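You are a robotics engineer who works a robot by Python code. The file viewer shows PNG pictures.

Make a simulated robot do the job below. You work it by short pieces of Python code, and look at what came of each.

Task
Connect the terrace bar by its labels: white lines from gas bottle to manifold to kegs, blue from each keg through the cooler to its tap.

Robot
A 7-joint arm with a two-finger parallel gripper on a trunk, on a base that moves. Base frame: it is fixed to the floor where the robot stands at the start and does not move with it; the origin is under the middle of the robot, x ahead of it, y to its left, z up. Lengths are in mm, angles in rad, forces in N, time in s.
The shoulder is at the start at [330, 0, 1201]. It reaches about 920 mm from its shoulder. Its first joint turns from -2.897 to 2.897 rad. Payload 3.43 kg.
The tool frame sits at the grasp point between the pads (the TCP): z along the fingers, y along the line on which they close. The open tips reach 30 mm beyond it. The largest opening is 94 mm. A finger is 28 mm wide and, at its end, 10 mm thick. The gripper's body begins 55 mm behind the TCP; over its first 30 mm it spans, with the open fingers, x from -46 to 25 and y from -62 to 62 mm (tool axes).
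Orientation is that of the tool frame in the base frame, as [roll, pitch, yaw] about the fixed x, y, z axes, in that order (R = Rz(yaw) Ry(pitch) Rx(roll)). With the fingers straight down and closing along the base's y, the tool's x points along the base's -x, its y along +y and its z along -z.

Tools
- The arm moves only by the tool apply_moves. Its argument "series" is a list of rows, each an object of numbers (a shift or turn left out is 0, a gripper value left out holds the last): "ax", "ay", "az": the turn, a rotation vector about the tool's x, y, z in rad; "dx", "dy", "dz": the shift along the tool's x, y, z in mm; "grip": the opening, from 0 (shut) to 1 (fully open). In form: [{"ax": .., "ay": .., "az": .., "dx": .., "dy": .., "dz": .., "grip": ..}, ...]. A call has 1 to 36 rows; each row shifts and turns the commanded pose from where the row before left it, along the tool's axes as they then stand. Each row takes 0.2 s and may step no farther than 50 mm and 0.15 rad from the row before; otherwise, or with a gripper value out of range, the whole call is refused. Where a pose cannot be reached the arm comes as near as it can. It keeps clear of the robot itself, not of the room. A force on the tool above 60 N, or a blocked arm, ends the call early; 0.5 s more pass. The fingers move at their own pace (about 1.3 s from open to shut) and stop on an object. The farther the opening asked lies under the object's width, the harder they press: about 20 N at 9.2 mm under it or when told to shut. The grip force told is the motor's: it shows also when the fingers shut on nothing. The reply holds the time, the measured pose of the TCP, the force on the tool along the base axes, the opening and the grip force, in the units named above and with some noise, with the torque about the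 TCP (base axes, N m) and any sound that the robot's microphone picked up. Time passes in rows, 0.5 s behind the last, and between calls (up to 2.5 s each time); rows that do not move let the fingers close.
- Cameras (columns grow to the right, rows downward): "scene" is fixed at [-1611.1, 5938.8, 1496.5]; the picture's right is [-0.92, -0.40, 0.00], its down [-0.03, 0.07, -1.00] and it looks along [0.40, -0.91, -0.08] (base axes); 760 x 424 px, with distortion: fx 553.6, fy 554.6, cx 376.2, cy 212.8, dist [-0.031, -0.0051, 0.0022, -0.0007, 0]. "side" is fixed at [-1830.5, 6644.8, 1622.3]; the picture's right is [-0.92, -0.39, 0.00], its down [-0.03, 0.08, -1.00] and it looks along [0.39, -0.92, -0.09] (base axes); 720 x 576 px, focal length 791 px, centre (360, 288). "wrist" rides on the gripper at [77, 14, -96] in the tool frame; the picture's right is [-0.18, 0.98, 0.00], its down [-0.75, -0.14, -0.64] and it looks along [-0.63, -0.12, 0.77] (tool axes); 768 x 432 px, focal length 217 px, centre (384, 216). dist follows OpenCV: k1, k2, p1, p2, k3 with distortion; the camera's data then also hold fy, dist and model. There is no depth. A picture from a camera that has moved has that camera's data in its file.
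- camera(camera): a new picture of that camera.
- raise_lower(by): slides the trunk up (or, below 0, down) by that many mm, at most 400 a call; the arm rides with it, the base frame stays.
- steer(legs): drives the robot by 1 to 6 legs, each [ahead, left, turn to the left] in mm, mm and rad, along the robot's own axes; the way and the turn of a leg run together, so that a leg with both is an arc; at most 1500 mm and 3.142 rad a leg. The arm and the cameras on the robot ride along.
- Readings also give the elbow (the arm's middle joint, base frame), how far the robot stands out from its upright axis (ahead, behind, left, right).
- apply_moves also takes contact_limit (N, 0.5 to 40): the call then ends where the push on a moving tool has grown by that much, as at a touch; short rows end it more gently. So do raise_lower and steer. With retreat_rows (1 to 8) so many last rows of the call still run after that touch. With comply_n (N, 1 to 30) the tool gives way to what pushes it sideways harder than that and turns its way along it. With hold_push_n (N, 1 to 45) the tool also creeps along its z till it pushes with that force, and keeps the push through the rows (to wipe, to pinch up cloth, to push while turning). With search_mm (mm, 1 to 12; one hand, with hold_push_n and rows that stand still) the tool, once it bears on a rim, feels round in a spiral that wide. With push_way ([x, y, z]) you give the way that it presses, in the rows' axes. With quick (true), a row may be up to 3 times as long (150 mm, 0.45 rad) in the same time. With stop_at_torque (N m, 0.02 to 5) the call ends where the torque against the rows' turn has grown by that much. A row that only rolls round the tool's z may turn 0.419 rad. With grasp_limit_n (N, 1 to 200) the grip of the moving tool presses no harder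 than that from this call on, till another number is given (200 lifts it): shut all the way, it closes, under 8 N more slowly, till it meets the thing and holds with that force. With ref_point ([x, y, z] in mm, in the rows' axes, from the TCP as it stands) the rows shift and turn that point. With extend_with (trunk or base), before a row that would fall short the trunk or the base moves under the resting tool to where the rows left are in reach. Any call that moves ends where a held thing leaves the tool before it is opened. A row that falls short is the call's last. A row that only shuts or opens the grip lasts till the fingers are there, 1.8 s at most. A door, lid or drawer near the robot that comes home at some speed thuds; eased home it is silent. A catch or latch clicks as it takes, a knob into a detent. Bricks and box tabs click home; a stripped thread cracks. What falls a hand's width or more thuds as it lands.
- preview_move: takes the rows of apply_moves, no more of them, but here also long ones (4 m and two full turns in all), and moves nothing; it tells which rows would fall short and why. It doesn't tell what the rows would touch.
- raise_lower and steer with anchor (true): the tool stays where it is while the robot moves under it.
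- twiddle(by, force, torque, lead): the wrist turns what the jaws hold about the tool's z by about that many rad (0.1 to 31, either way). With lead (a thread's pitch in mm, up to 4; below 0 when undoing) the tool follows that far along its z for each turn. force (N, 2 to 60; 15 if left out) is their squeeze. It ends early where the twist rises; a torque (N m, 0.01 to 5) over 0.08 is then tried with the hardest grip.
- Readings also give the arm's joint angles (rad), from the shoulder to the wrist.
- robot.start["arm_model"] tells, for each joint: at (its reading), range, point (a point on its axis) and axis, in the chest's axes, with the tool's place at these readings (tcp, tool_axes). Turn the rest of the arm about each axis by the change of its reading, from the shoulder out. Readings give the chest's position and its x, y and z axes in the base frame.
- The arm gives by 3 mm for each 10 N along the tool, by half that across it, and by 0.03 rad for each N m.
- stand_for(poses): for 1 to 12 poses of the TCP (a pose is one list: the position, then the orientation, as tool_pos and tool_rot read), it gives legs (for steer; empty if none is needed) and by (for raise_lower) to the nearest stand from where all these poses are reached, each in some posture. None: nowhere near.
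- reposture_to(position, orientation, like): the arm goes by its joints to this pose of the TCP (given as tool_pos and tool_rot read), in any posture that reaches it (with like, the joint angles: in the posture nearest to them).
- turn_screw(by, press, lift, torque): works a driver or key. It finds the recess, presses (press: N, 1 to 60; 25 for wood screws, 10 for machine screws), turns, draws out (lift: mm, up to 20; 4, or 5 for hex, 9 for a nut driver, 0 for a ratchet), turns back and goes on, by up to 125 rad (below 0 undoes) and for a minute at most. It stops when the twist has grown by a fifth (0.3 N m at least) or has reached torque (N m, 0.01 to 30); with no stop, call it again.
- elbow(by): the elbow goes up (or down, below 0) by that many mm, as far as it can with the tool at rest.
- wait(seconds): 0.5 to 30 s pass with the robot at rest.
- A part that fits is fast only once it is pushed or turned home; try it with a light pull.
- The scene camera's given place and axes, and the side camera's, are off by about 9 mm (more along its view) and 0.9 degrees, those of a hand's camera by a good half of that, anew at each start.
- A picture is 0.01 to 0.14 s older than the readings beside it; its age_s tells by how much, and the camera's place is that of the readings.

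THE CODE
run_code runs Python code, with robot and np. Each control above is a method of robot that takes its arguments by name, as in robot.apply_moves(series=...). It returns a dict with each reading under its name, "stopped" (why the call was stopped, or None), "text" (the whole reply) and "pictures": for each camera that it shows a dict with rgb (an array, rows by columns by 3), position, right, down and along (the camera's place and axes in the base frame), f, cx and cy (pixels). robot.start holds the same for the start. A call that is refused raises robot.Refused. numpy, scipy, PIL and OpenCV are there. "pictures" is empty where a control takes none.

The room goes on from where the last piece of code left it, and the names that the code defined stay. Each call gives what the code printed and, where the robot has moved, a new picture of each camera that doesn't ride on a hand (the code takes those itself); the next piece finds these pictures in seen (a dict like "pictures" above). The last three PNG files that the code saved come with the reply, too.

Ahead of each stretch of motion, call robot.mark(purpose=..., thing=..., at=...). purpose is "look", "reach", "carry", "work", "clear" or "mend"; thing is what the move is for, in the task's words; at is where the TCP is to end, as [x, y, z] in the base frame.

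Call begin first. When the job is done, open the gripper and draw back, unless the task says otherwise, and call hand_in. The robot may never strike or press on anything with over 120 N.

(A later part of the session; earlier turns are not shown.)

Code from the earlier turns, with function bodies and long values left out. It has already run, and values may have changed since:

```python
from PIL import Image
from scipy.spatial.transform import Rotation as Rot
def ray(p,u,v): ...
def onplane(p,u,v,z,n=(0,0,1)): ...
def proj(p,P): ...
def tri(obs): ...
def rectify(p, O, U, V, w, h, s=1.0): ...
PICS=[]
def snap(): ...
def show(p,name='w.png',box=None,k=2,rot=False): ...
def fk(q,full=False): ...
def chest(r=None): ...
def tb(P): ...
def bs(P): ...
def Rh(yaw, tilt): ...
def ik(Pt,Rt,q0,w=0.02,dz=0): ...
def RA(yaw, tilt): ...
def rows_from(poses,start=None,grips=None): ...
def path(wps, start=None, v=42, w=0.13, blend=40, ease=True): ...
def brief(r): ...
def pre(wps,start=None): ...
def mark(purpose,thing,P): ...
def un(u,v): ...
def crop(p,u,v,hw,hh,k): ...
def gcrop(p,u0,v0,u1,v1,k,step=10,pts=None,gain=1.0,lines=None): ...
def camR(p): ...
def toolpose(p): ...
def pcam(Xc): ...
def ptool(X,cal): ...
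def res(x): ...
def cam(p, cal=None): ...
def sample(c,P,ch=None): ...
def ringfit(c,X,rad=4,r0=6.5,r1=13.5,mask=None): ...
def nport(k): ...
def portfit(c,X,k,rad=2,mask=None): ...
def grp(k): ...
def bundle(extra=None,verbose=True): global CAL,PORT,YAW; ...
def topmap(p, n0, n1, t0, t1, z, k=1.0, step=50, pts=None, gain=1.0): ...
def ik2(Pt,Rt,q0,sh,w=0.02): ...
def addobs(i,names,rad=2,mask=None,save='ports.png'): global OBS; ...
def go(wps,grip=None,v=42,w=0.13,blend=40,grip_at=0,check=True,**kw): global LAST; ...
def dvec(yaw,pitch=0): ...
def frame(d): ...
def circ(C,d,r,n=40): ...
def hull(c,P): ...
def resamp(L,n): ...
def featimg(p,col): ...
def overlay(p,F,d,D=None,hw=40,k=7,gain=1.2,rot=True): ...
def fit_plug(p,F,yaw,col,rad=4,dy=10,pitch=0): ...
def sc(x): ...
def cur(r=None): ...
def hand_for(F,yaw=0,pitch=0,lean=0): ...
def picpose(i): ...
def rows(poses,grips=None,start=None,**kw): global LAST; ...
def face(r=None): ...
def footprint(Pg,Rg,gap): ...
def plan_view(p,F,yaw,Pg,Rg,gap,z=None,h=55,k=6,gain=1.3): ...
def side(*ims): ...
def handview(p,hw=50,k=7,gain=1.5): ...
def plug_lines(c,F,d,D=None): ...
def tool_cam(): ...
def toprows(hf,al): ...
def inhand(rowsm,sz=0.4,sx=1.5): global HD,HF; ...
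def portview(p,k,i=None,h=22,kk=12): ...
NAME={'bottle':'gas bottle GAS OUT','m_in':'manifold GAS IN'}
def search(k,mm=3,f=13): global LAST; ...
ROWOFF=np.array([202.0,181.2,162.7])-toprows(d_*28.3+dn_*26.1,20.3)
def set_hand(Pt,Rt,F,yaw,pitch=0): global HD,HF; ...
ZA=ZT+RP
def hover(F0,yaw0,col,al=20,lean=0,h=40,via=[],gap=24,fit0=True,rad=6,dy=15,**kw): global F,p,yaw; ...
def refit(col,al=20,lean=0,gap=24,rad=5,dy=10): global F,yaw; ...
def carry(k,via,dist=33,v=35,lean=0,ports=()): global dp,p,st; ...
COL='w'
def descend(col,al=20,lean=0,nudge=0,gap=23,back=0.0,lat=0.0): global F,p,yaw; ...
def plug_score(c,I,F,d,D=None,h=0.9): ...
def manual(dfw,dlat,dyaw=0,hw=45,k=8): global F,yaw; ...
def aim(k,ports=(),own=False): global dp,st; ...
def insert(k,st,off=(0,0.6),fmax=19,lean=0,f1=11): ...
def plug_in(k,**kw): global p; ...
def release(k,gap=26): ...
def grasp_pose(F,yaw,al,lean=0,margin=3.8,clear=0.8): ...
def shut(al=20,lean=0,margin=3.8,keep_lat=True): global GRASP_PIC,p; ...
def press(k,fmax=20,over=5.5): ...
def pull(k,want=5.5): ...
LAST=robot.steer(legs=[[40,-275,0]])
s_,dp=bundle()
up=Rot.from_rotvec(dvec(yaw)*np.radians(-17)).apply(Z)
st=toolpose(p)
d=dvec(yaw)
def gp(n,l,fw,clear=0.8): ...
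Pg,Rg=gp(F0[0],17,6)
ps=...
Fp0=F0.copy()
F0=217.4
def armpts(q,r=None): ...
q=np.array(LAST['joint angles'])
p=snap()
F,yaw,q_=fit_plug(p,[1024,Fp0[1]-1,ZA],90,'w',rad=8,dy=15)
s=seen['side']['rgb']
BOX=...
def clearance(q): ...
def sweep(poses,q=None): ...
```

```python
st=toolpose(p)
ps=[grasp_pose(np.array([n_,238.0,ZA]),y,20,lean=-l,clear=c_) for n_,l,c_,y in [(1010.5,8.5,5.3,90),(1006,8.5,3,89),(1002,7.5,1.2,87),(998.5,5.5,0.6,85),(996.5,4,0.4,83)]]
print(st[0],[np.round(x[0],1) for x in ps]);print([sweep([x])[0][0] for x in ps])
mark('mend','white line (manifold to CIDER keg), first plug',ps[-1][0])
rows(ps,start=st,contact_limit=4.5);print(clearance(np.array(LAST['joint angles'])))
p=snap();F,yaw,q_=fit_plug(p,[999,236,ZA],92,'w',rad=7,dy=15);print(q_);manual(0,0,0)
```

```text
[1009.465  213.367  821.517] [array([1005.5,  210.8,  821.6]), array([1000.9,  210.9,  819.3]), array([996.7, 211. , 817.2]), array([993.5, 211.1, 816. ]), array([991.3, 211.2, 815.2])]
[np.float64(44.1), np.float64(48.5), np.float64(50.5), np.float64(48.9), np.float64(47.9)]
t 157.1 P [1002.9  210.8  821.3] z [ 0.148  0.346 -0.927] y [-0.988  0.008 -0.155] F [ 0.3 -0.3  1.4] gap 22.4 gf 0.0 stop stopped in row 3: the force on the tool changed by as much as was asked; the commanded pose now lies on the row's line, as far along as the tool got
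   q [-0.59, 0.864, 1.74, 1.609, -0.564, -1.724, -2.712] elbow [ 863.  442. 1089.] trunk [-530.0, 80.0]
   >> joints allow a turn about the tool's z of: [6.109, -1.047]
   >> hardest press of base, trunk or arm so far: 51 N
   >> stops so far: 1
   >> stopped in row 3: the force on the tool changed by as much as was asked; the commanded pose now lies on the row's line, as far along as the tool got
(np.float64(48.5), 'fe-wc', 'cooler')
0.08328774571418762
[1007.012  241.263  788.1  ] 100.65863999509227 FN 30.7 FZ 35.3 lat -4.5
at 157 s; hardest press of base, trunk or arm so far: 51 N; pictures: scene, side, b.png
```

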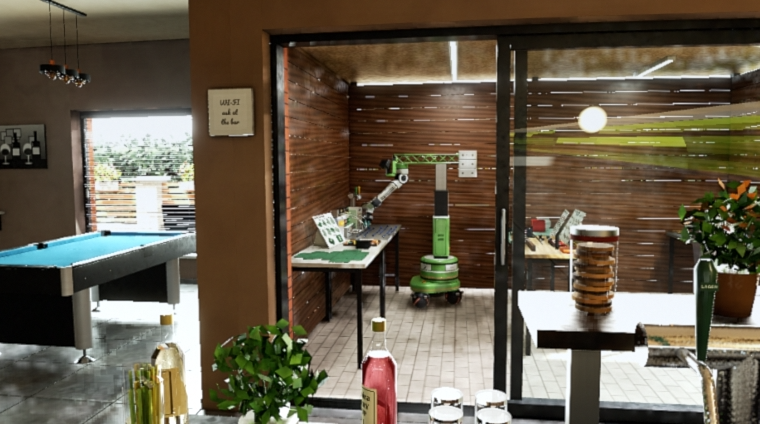

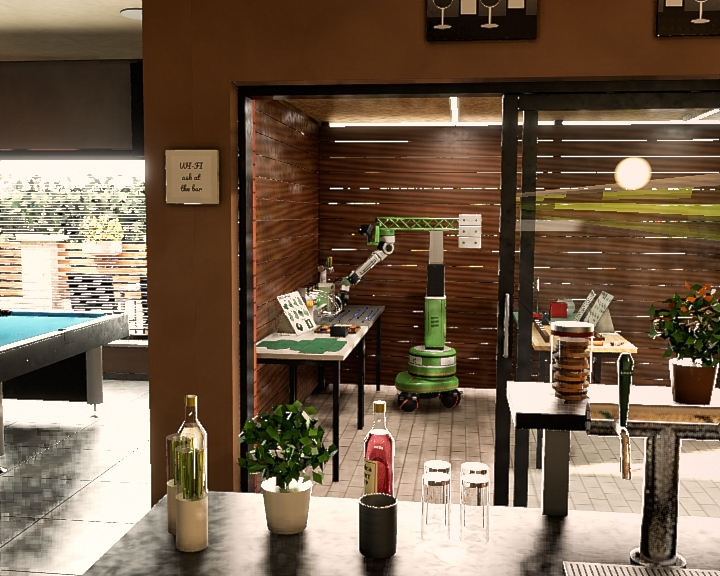

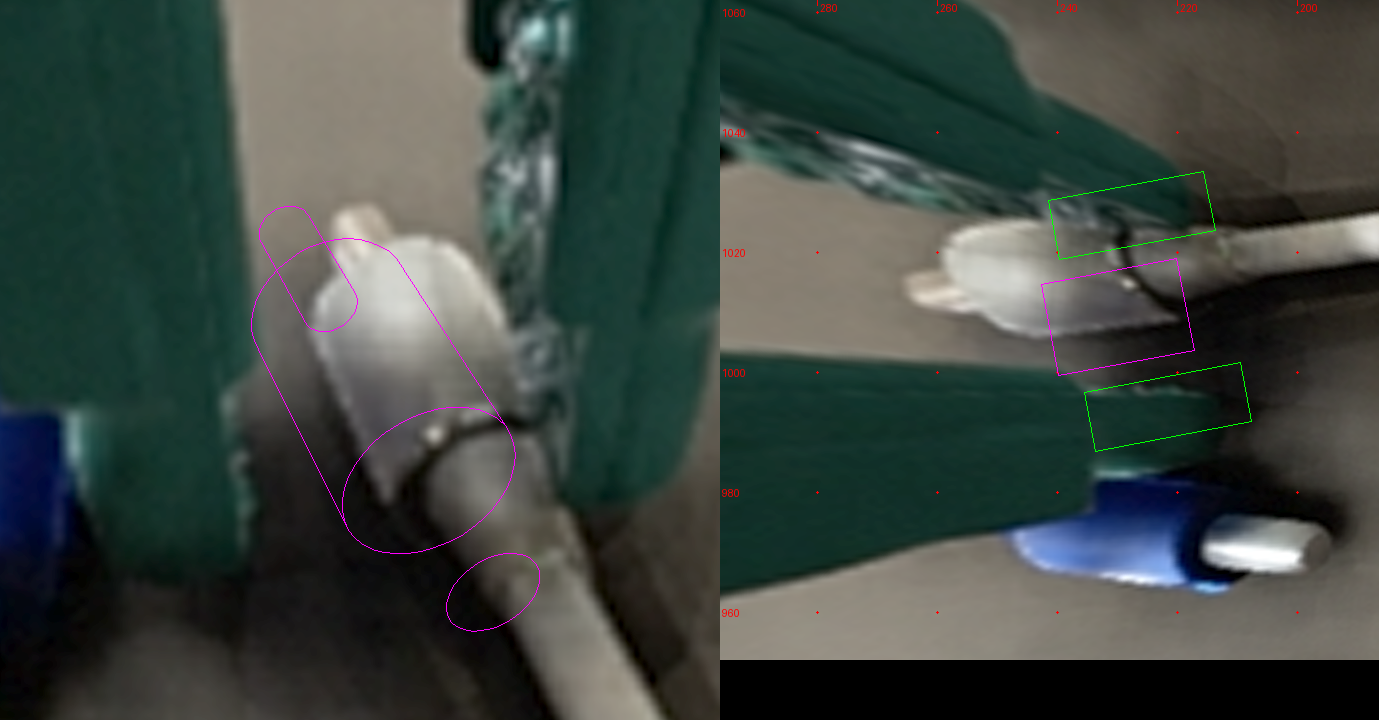

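```python
st=toolpose(p)
ps=[grasp_pose(np.array([n_,240.0,ZA]),y,20,lean=-l,clear=c_) for n_,l,c_,y in [(1012,10,6.5,91),(1014,11,5,92),(1014,11,2.5,92),(1014,11,0.6,92),(1012,10.5,0.6,91),(1007,9,0.6,89),(1002,7.5,0.6,87),(998.5,5.5,0.5,85),(996.5,4,0.4,84)]]
print(st[0],[np.round(x[0],1) for x in ps]);cl=[sweep([x])[0][0] for x in ps];print(cl)
assert min(cl)>43
rows(ps,start=st,contact_limit=4.5);print(clearance(np.array(LAST['joint angles'])))
p=snap();F,yaw,q_=fit_plug(p,[999,238,ZA],92,'w',rad=6,dy=15);print(q_);manual(0,0,0)
```

```text
[1002.202  210.647  823.383] [array([1006.3,  212.7,  823.2]), array([1008.4,  212.6,  821.9]), array([1008.9,  212.6,  819.5]), array([1009.2,  212.6,  817.6]), array([1007. ,  212.7,  817.5]), array([1001.9,  212.9,  817.1]), array([996.8, 213. , 816.6]), array([993.5, 213.1, 815.9]), array([991.8, 213.1, 815.2])]
[np.float64(47.8), np.float64(47.5), np.float64(46.2), np.float64(45.3), np.float64(46.8), np.float64(48.6), np.float64(50.5), np.float64(49.0), np.float64(46.6)]
t 159.3 P [1002.3  214.6  816.7] z [ 0.153  0.338 -0.929] y [-0.988  0.019 -0.155] F [ 0.1 -0.3  0.4] gap 22.4 gf 0.1 stop stopped in row 8: the force on the tool changed by as much as was asked; the commanded pose now lies on the row's line, as far along as the tool got
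   q [-0.613, 0.852, 1.749, 1.607, -0.546, -1.702, -2.688] elbow [ 859.  451. 1086.] trunk [-530.0, 80.0]
   >> joints allow a turn about the tool's z of: [6.109, -1.047]
   >> hardest press of base, trunk or arm so far: 51 N
   >> stops so far: 1
   >> stopped in row 8: the force on the tool changed by as much as was asked; the commanded pose now lies on the row's line, as far along as the tool got
(np.float64(47.5), 'fe-wc', 'cooler')
0.1626795083284378
[1003.305  238.746  788.1  ] 101.21386773859724 FN 23.9 FZ 28.0 lat -0.5
at 159 s; hardest press of base, trunk or arm so far: 51 N; pictures: scene, side, b.png
```

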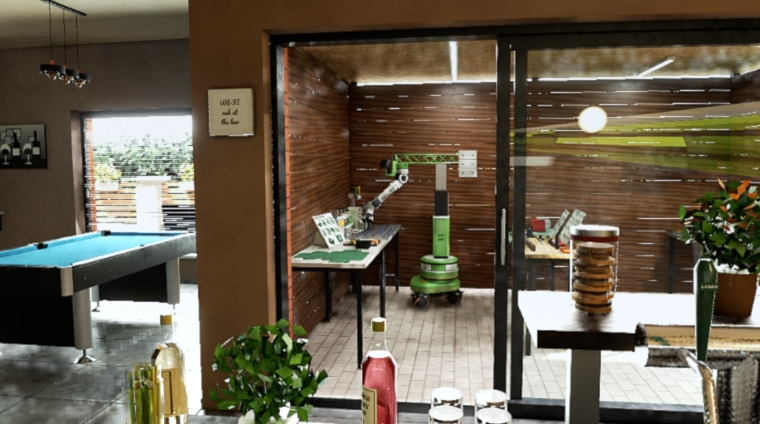

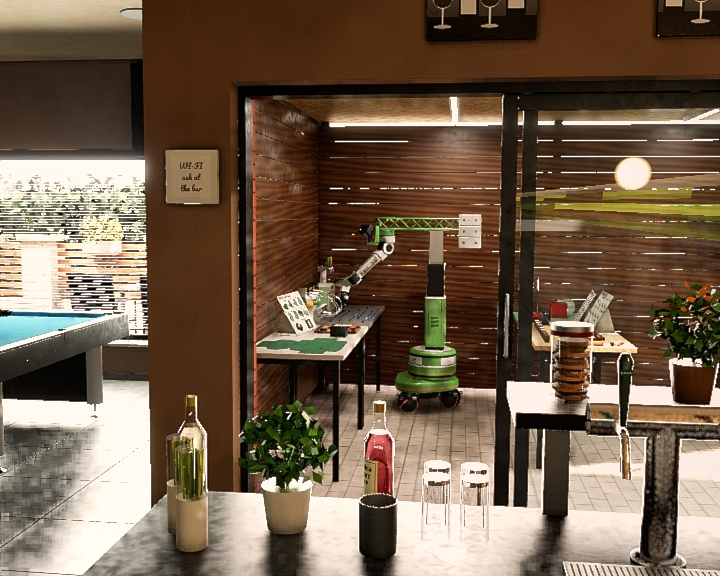

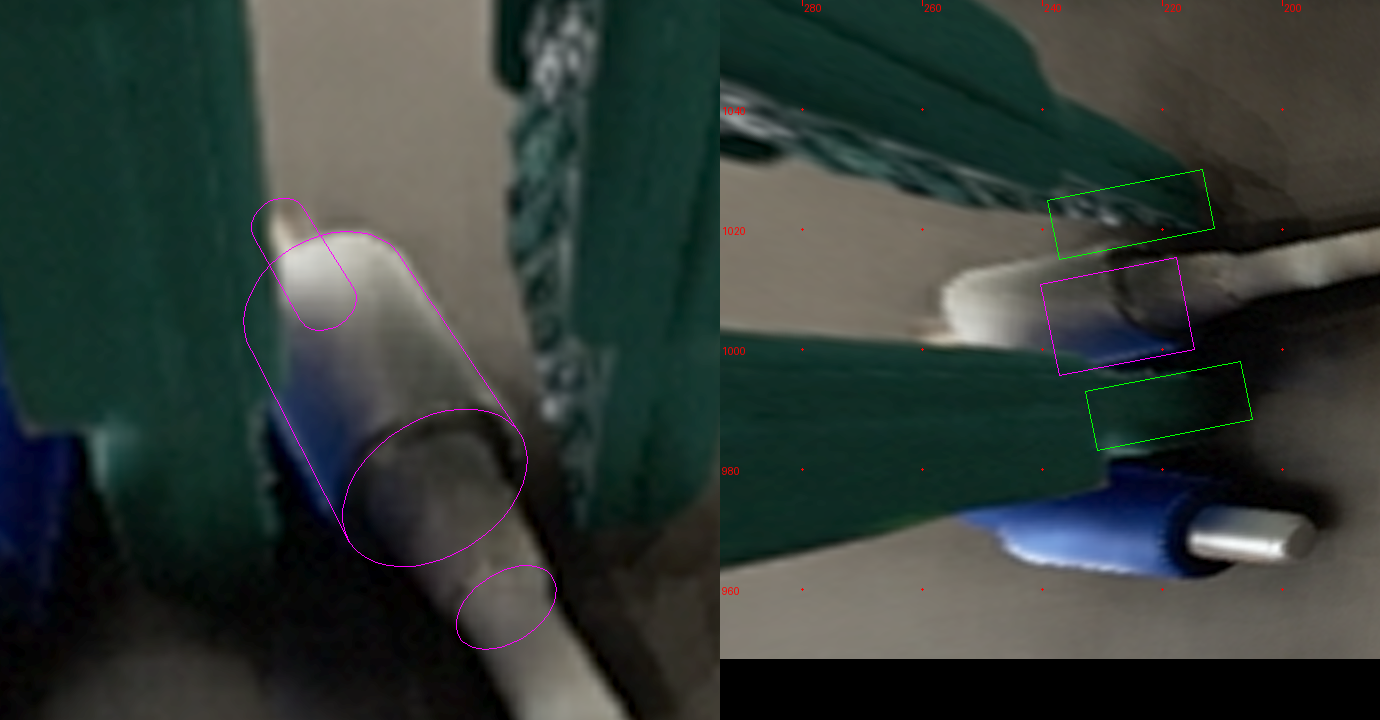

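```python
st=toolpose(p)
Fc=F-dvec(yaw)*12;Fg=Fc+dvec(91)*12;print(Fg)
ps=[grasp_pose(Fg,90,15.5,lean=-8.7,clear=0.9,margin=3),grasp_pose(Fg,91,11,lean=-8.5,clear=0.7,margin=4)]
print(st[0],[np.round(x[0],1) for x in ps],[sweep([x])[0][0] for x in ps])
rows(ps+[ps[-1]],grips=[None,None,0.0],start=st)
set_hand(*ps[-1],Fg,91);HF[1]=0.1
p=snap();GRASP_PIC=p
Image.fromarray(side(handview(p),gcrop(p,362,145,402,210,11,5,gain=1.8))).save('a.png')
print('model rows',toprows(HF,np.degrees(np.arctan2(HD[2],-HD[0])))+ROWOFF)
```

```text
[1005.43   238.973  788.1  ]
[1002.344  214.813  816.104] [array([1001. ,  214.5,  816.9]), array([1001.6,  215.4,  816.2])] [np.float64(49.9), np.float64(49.6)]
t 160.9 P [1003.6  215.   816.8] z [ 0.144  0.195 -0.97 ] y [-0.989 -0.009 -0.148] F [ 0.2  1.4 -0.3] gap 14.2 gf 20.2 stop None
   q [-0.726, 0.826, 1.747, 1.655, -0.59, -1.595, -2.635] elbow [ 839.  473. 1076.] trunk [-530.0, 80.0]
   >> joints allow a turn about the tool's z of: [6.109, -1.047]
   >> hardest press of base, trunk or arm so far: 51 N
   >> stops so far: 1
hand [-17.622  -0.3    32.328] alpha 11.0 FN 23.5 margin 4.0 FZ 28.4
model rows [202.686 176.776 156.319]
at 161 s; hardest press of base, trunk or arm so far: 51 N; pictures: scene, side, a.png
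```

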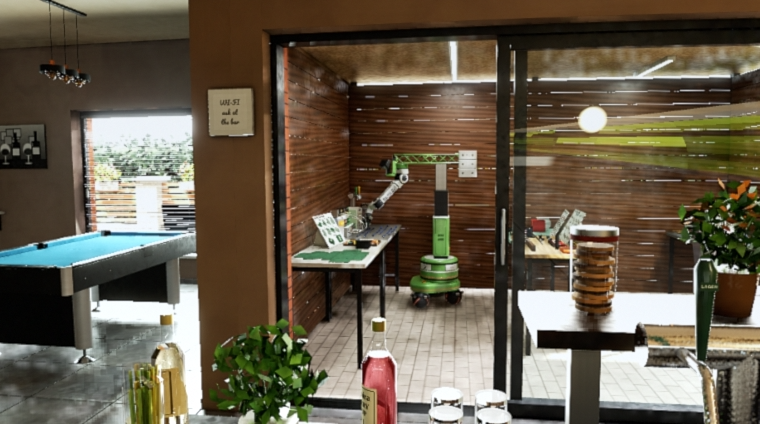

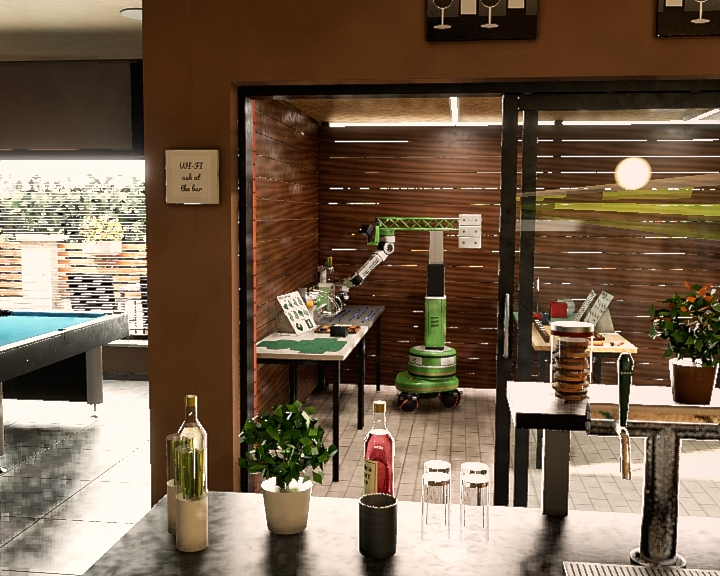

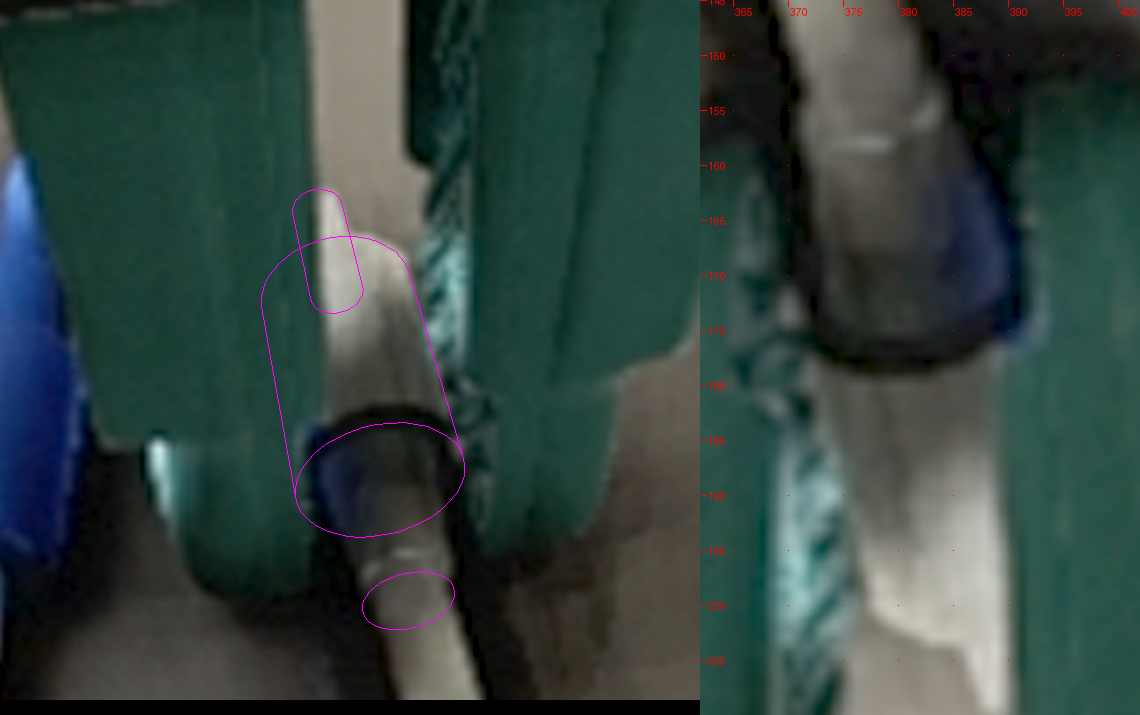

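```python
inhand([203.8,179.0,158.8],sz=0.7);HF[1]=0.1
def go(wps,grip=None,v=42,w=0.13,blend=40,grip_at=0,check=True,minclear=55,**kw):
    global LAST
    ps=path(wps,v=v,w=w,blend=blend)
    cl,_=sweep(ps);print('clearance',cl)
    if cl[0]<minclear: raise RuntimeError('too close %s'%(cl,))
    g=[None]*len(ps)
    if grip is not None: g[min(grip_at,len(ps)-1)]=grip
    rws=rows_from(ps,grips=g)
    for i in range(0,len(rws),36):
        if check:
            t=robot.preview_move(series=rws[i:i+36])['text']
            if 'every row is in reach' not in t: raise RuntimeError(t)
        LAST=robot.apply_moves(series=rws[i:i+36],**kw)
        if LAST['stopped']: break
    brief(LAST);print('   clear now',clearance(np.array(LAST['joint angles'])));return LAST
P,R=cur()
Ln=lambda l: Rot.from_rotvec([0,np.radians(-l),0]).as_matrix()
via=[(P+[-18,12,40],R),(np.array([970,430,860.]),Ln(4)@RA(75,12)),(np.array([985,535,857.]),RA(20,12))]
Pp,Rp=hand_for(PORT['m_C']-[33,0,0])
ps=path(via+[(Pp,Rp)],v=35);qq=np.array(LAST['joint angles'])
for x in ps:
    c_,qq=sweep([x],qq);print(c_[0],end=' ')
c_,qq=sweep([hand_for(PORT['m_C']+[3,0,0])],qq);print('home',c_)
for n_,y in [(1000,-70),(1010,-80),(1020,-70),(985,-70)]:
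    print(n_,y,sweep(path([grasp_pose([n_,190,ZA],y,20)],start=(np.array([950,500,950.]),RA(0,15))),qq))
```

```text
fwd,up,nose down [0.671 0.223 1.677] res [-0.035 -0.08   0.066]
alpha 12.7 FN 25.0 margin 4.7
54.1 71.0 85.0 88.6 91.3 94.2 97.3 101.1 108.7 117.0 126.4 131.9 138.7 146.7 148.3 147.7 143.5 137.0 132.3 130.9 home (np.float64(99.4), 'f1-fe', 'kegs')
1000 -70 ((np.float64(47.8), 'fe-wc', 'cooler'), array([-0.717,  1.298,  2.267,  1.657, -1.183, -0.588,  0.054]))
1010 -80 ((np.float64(28.1), 'fe-wc', 'cooler'), array([-0.714,  1.287,  2.259,  1.567, -1.4  , -0.588,  0.448]))
1020 -70 ((np.float64(30.5), 'f1-fe', 'cooler'), array([-0.709,  1.286,  2.242,  1.592, -1.264, -0.592,  0.156]))
985 -70 ((np.float64(61.2), 'fe-wc', 'cooler'), array([-0.726,  1.301,  2.28 ,  1.705, -1.119, -0.595, -0.018]))
at 161 s; hardest press of base, trunk or arm so far: 51 N; pictures: none, as the robot has not moved
```

```python
def carry(k,via,dist=33,v=35,lean=0,ports=(),minclear=55):
    global p,st,dp
    Pp,Rp=hand_for(PORT[k]-[dist,0,0],lean=lean)
    print('home clearance',sweep(path(via+[(Pp,Rp),hand_for(PORT[k]+[3,0,0],lean=lean)],v=60)[-2:])[0])
    mark('carry',('white' if COL=='w' else 'blue')+' line to '+NAME[k],Pp)
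    go(via+[(Pp,Rp)],v=v,minclear=minclear)
    p=snap();show(p,rot=True,k=1.5);aim(k,ports)
P,R=cur()
carry('m_C',[(P+[-20,8,50],R),(np.array([795,290,895.]),RA(100,13)),(np.array([850,490,880.]),RA(50,13)),(np.array([975,545,857.]),RA(8,13))],ports=['cout_S'],minclear=48)
```

```text
home clearance (np.float64(105.3), 'fe-wc', 'kegs')
clearance (np.float64(54.5), 'f1-fe', 'cooler')
t 167.5 P [1014.3  549.   851.5] z [ 0.217  0.003 -0.976] y [-0.006  1.     0.002] F [ 0.2 -0.8 -0.5] gap 14.2 gf 19.8 stop None
   q [-0.585, 0.154, -0.152, 1.74, -0.122, -1.724, 0.695] elbow [686. 383. 976.] trunk [-530.0, 80.0]
   >> joints allow a turn about the tool's z of: [2.269, -3.665]
   >> hardest press of base, trunk or arm so far: 51 N
   >> stops so far: 1
   clear now (np.float64(137.9), 'wc-j7', 'manifold')
cout_S [1.27 0.12] 3193 
m_C [1075.003  547.948  824.708] face-port [-36.413   0.483  -1.435] dir [ 1.     0.007 -0.003] dp [-0.212 -0.127  0.043  0.     0.     0.   ]
model rows [203.773 178.923 158.867]
at 168 s; hardest press of base, trunk or arm so far: 51 N; pictures: scene, side, w.png, a.png
```

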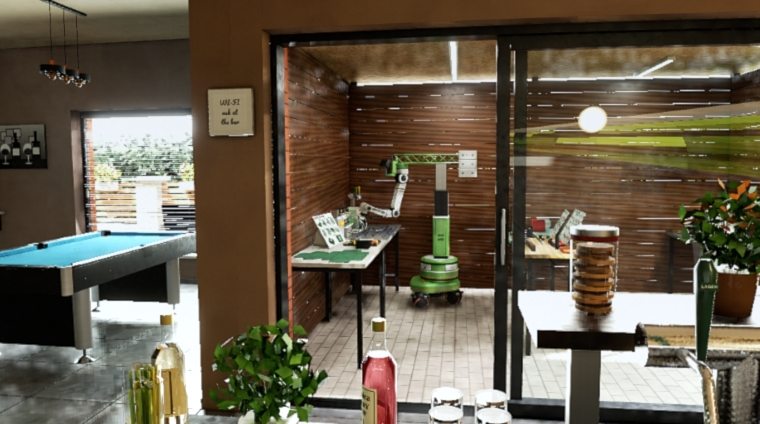

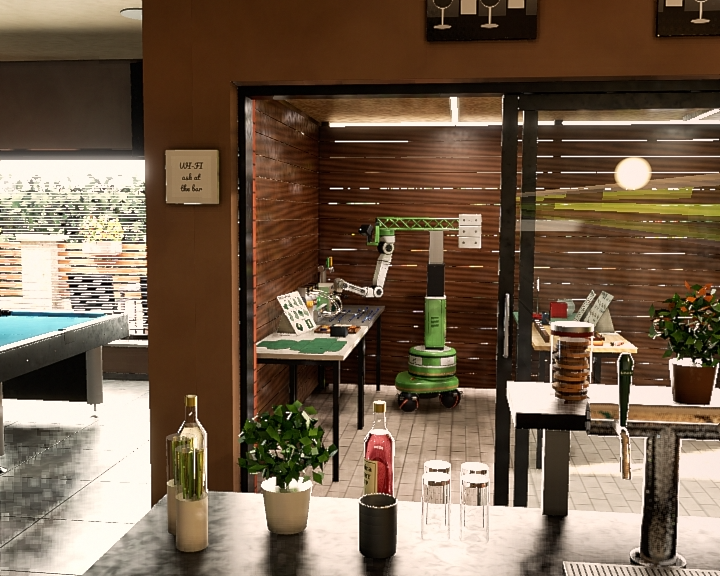

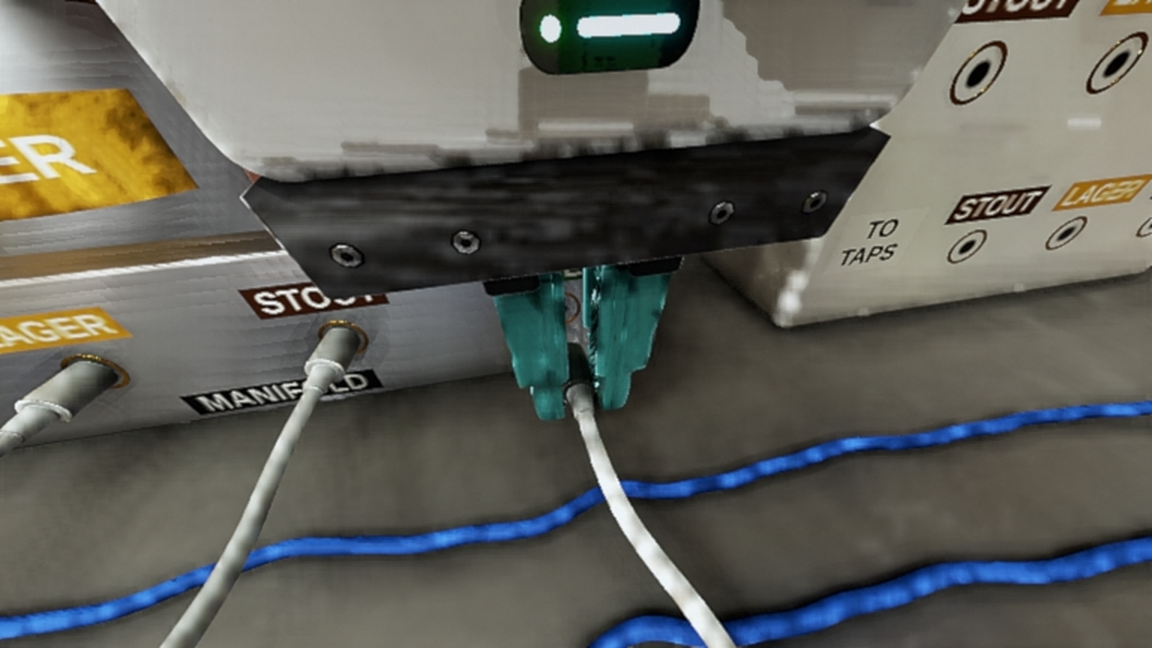

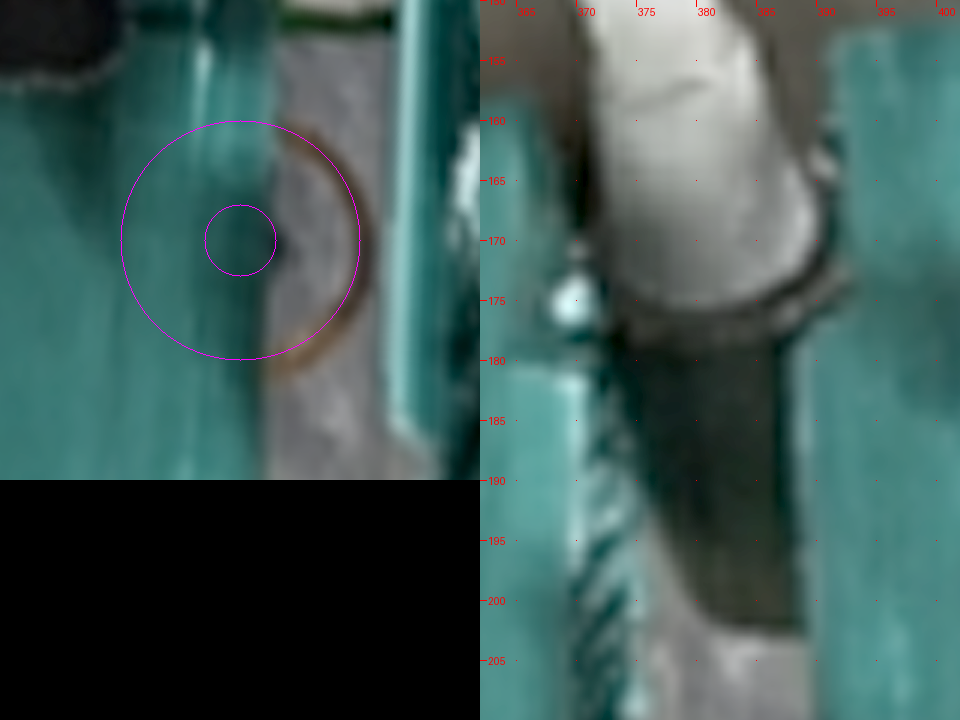

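```python
plug_in('m_C',off=(-0.4,0.0))
print(clearance(np.array(LAST['joint angles'])))
```

```text
t 171.1 P [1044.9  547.1  853.6] z [ 0.215  0.    -0.977] y [0.001 1.    0.001] F [-1.9 -0.2  0.1] gap 14.2 gf 20.1 stop stopped in row 13: the force on the tool changed by as much as was asked; the commanded pose now lies on the row's line, as far along as the tool got
   q [-0.559, 0.223, -0.138, 1.655, -0.108, -1.707, 0.665] elbow [711. 391. 983.] trunk [-530.0, 80.0]
   >> joints allow a turn about the tool's z of: [2.443, -3.84]
   >> hardest press of base, trunk or arm so far: 51 N
   >> stops so far: 1
   >> stopped in row 13: the force on the tool changed by as much as was asked; the commanded pose now lies on the row's line, as far along as the tool got
stage 1: face [-5.3 -0.8  1.4]
t 173.1 P [1049.6  547.   852.3] z [ 0.207 -0.002 -0.978] y [-0.003  1.    -0.003] F [-14.5  -0.    5.4] gap 14.1 gf 20.2 stop None
   q [-0.553, 0.241, -0.136, 1.63, -0.101, -1.707, 0.654] elbow [716. 394. 984.] trunk [-530.0, 80.0]
   >> joints allow a turn about the tool's z of: [2.443, -3.84]
   >> heard: snap
   >> hardest press of base, trunk or arm so far: 51 N
   >> stops so far: 1
stage 2: face [-0.8 -0.8 -0.2]
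t 174.0 P [1049.  547.  852.] z [ 0.224  0.002 -0.975] y [-0.001  1.     0.002] F [3.9 1.5 0.1] gap 13.8 gf 20.6 stop None
   q [-0.555, 0.229, -0.138, 1.646, -0.11, -1.691, 0.66] elbow [712. 391. 983.] trunk [-530.0, 80.0]
   >> mean force: [3.18, 2.53, -0.62]
   >> joints allow a turn about the tool's z of: [2.443, -3.84]
   >> hardest press of base, trunk or arm so far: 51 N
   >> stops so far: 1
pull 3.9 face [-0.9 -0.8 -0. ]
OK [-0.528  0.636  0.674]
(np.float64(111.1), 'wc-j7', 'kegs')
at 174 s; hardest press of base, trunk or arm so far: 51 N; pictures: scene, side, b.png
```

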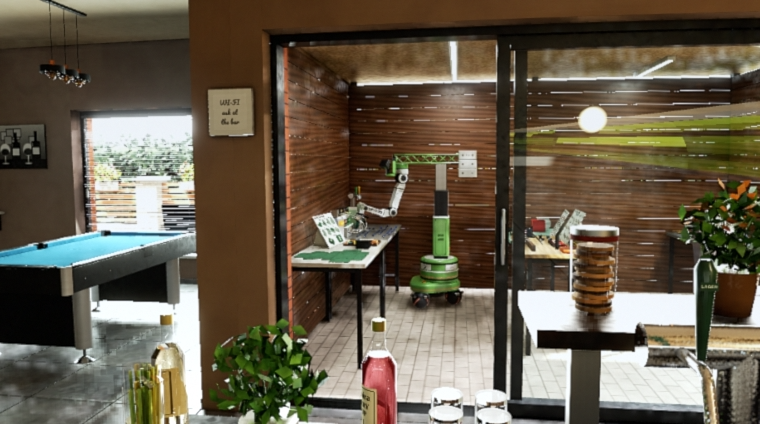

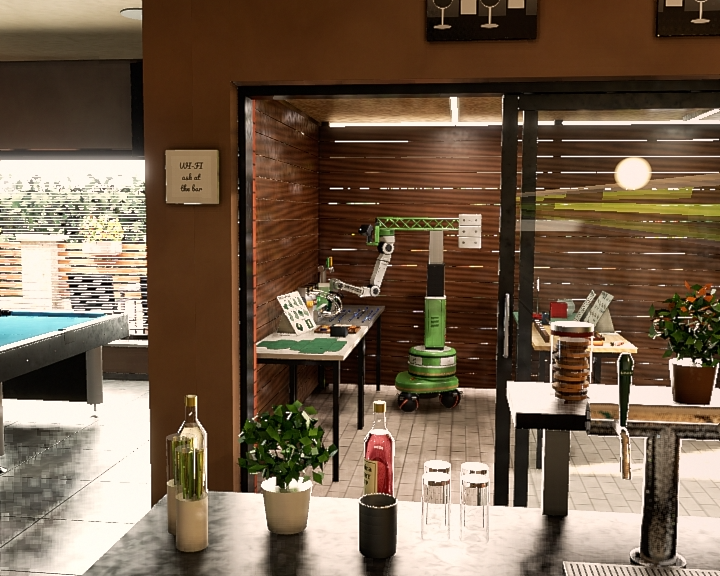

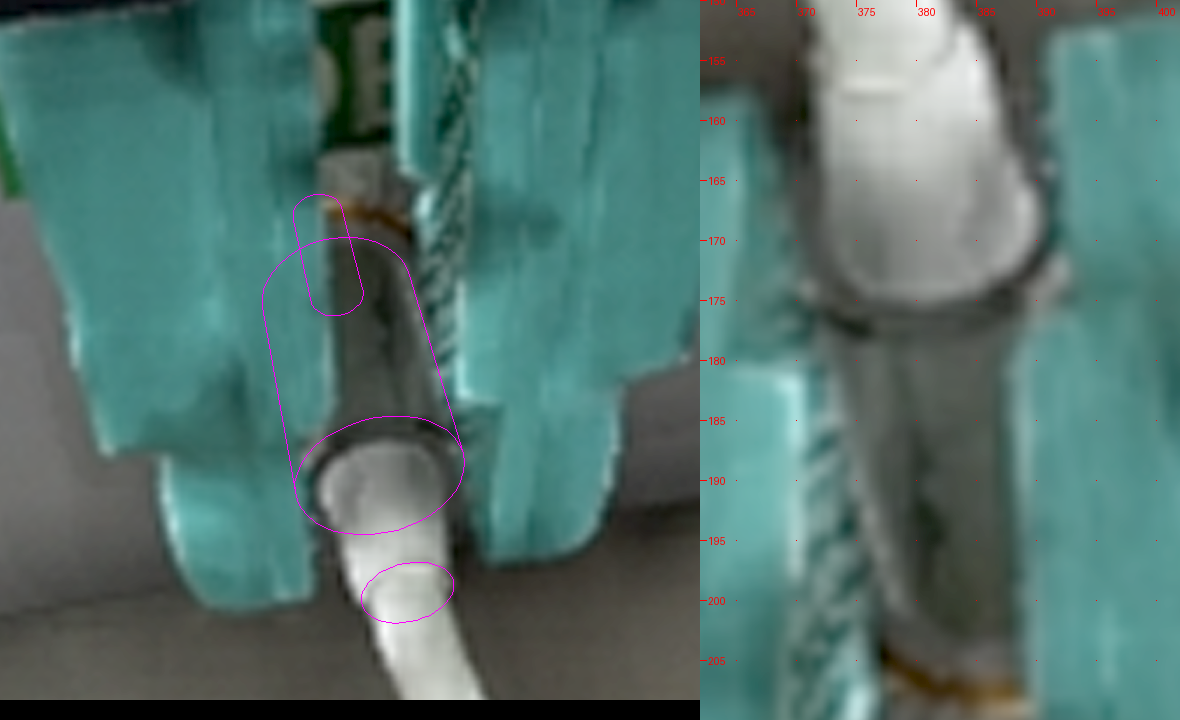

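```python
release('m_C');P,R=cur()
mark('reach','white line (manifold to CIDER keg), second plug',(900,200,820))
go([(P+[-18,0,55],R),((900,310,915),RA(-88,20))])
p=snap();show(p,rot=True,k=1.5)
Image.fromarray(topmap(p,750,1100,0,450,ZA,2.5,50)).save('a.png')
```

```text
t 174.9 P [1047.8  546.4  851.7] z [ 0.216  0.001 -0.976] y [-0.002  1.     0.001] F [0.6 0.8 0.1] gap 25.7 gf 0.0 stop None
   q [-0.555, 0.232, -0.138, 1.641, -0.106, -1.698, 0.658] elbow [713. 393. 984.] trunk [-530.0, 80.0]
   >> joints allow a turn about the tool's z of: [2.443, -3.84]
   >> hardest press of base, trunk or arm so far: 51 N
   >> stops so far: 1
clearance (np.float64(114.2), 'wc-j7', 'kegs')
t 180.8 P [898.2 311.8 913.9] z [ 0.012 -0.346 -0.938] y [0.999 0.032 0.001] F [ 0.2 -0.1  0.3] gap 25.7 gf 0.1 stop None
   q [-1.609, 0.822, 1.909, 2.089, -1.061, -1.494, 0.963] elbow [ 635.  588. 1073.] trunk [-530.0, 80.0]
   >> joints allow a turn about the tool's z of: [2.269, -4.363]
   >> hardest press of base, trunk or arm so far: 51 N
   >> stops so far: 1
   clear now (np.float64(163.6), 'fe-wc', 'cooler')
at 181 s; hardest press of base, trunk or arm so far: 51 N; pictures: scene, side, w.png, a.png
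```

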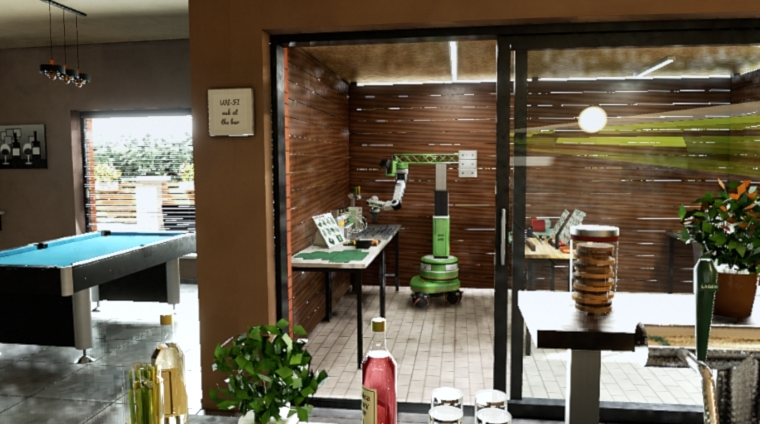

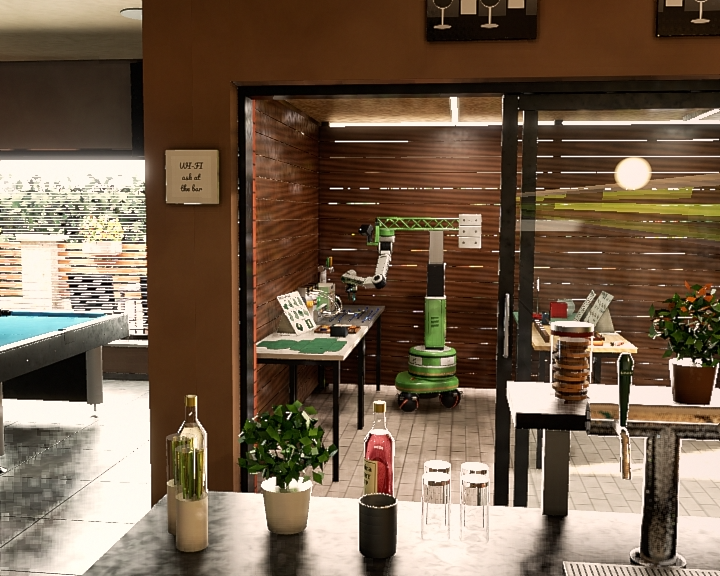

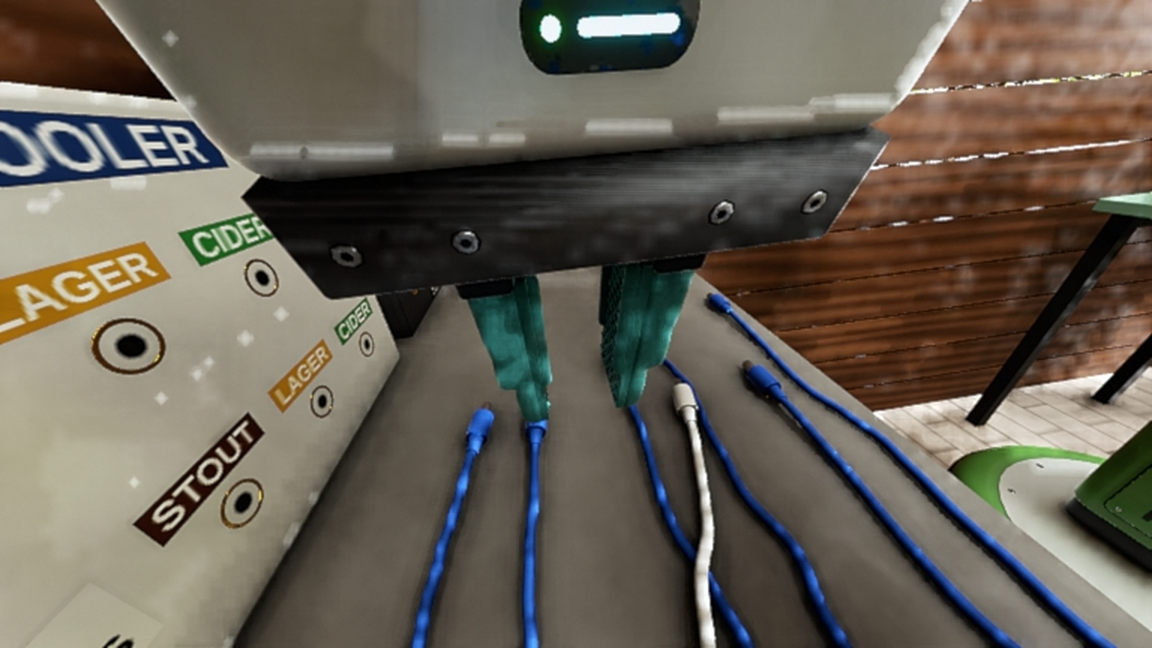

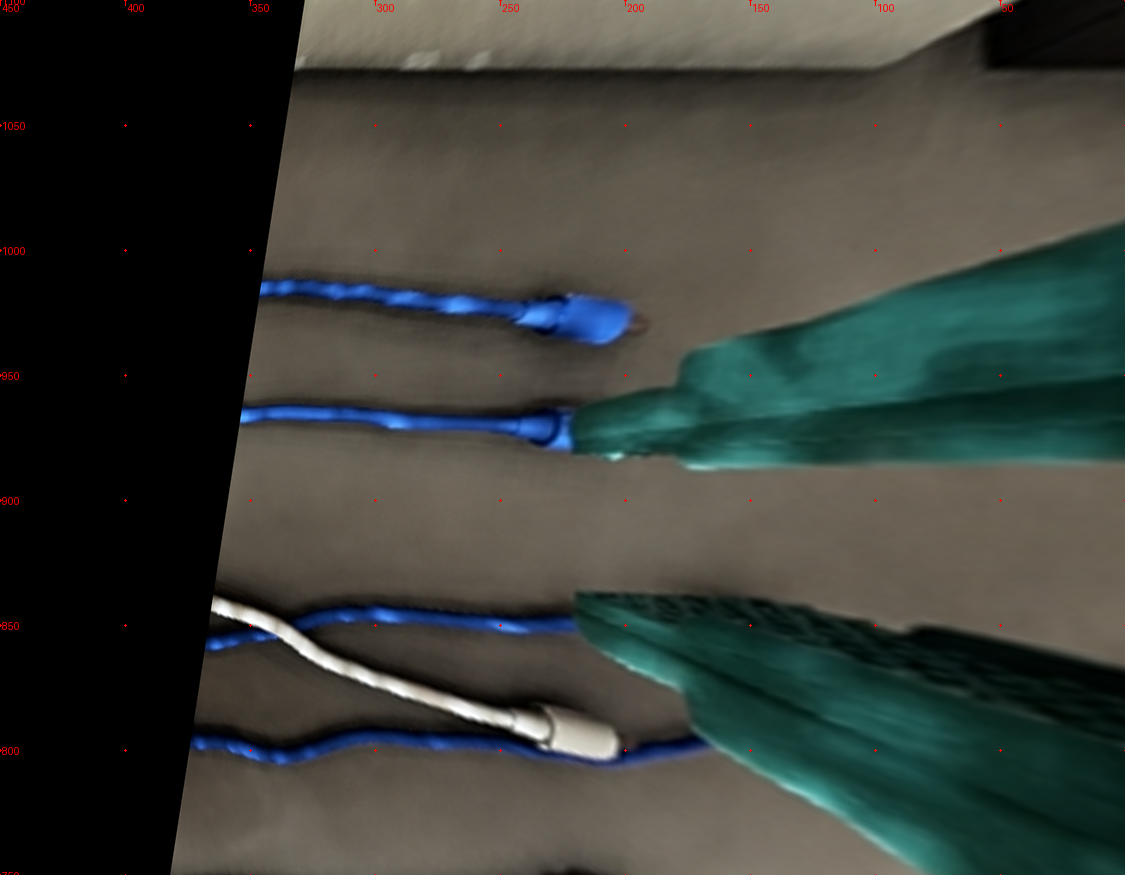

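```python
addobs(len(PICS)-1,['cin_L','cin_C','cout_S','cout_L','cout_C'],rad=3,save=None);s_,dp=bundle(verbose=False)
hover((805,209),-102,'w',al=12,gap=21,h=38)
```

```text
cin_L [1.58 1.34] 4266 
cin_C [1.94 1.53] 4338 
cout_S [1.33 1.54] 3221 
cout_L [1.78 1.72] 2813 
cout_C [2.06 1.91] 2428 
far fit [804.53  211.131 788.1  ] -102.4 0.54
clearance (np.float64(165.5), 'f1-fe', 'cooler')
t 182.4 P [809.5 232.6 851.9] z [-0.042 -0.203 -0.978] y [ 0.976 -0.216  0.004] F [0.1 0.2 0.2] gap 20.9 gf 0.1 stop None
   q [-1.524, 0.771, 2.234, 2.185, -0.74, -1.492, 0.866] elbow [ 654.  567. 1055.] trunk [-530.0, 80.0]
   >> joints allow a turn about the tool's z of: [3.316, -4.363]
   >> hardest press of base, trunk or arm so far: 51 N
   >> stops so far: 1
   clear now (np.float64(203.8), 'wc-j7', 'table')
fit [805.82  211.832 788.1  ] -101.6 0.51
at 182 s; hardest press of base, trunk or arm so far: 51 N; pictures: scene, side, w.png, a.png
```

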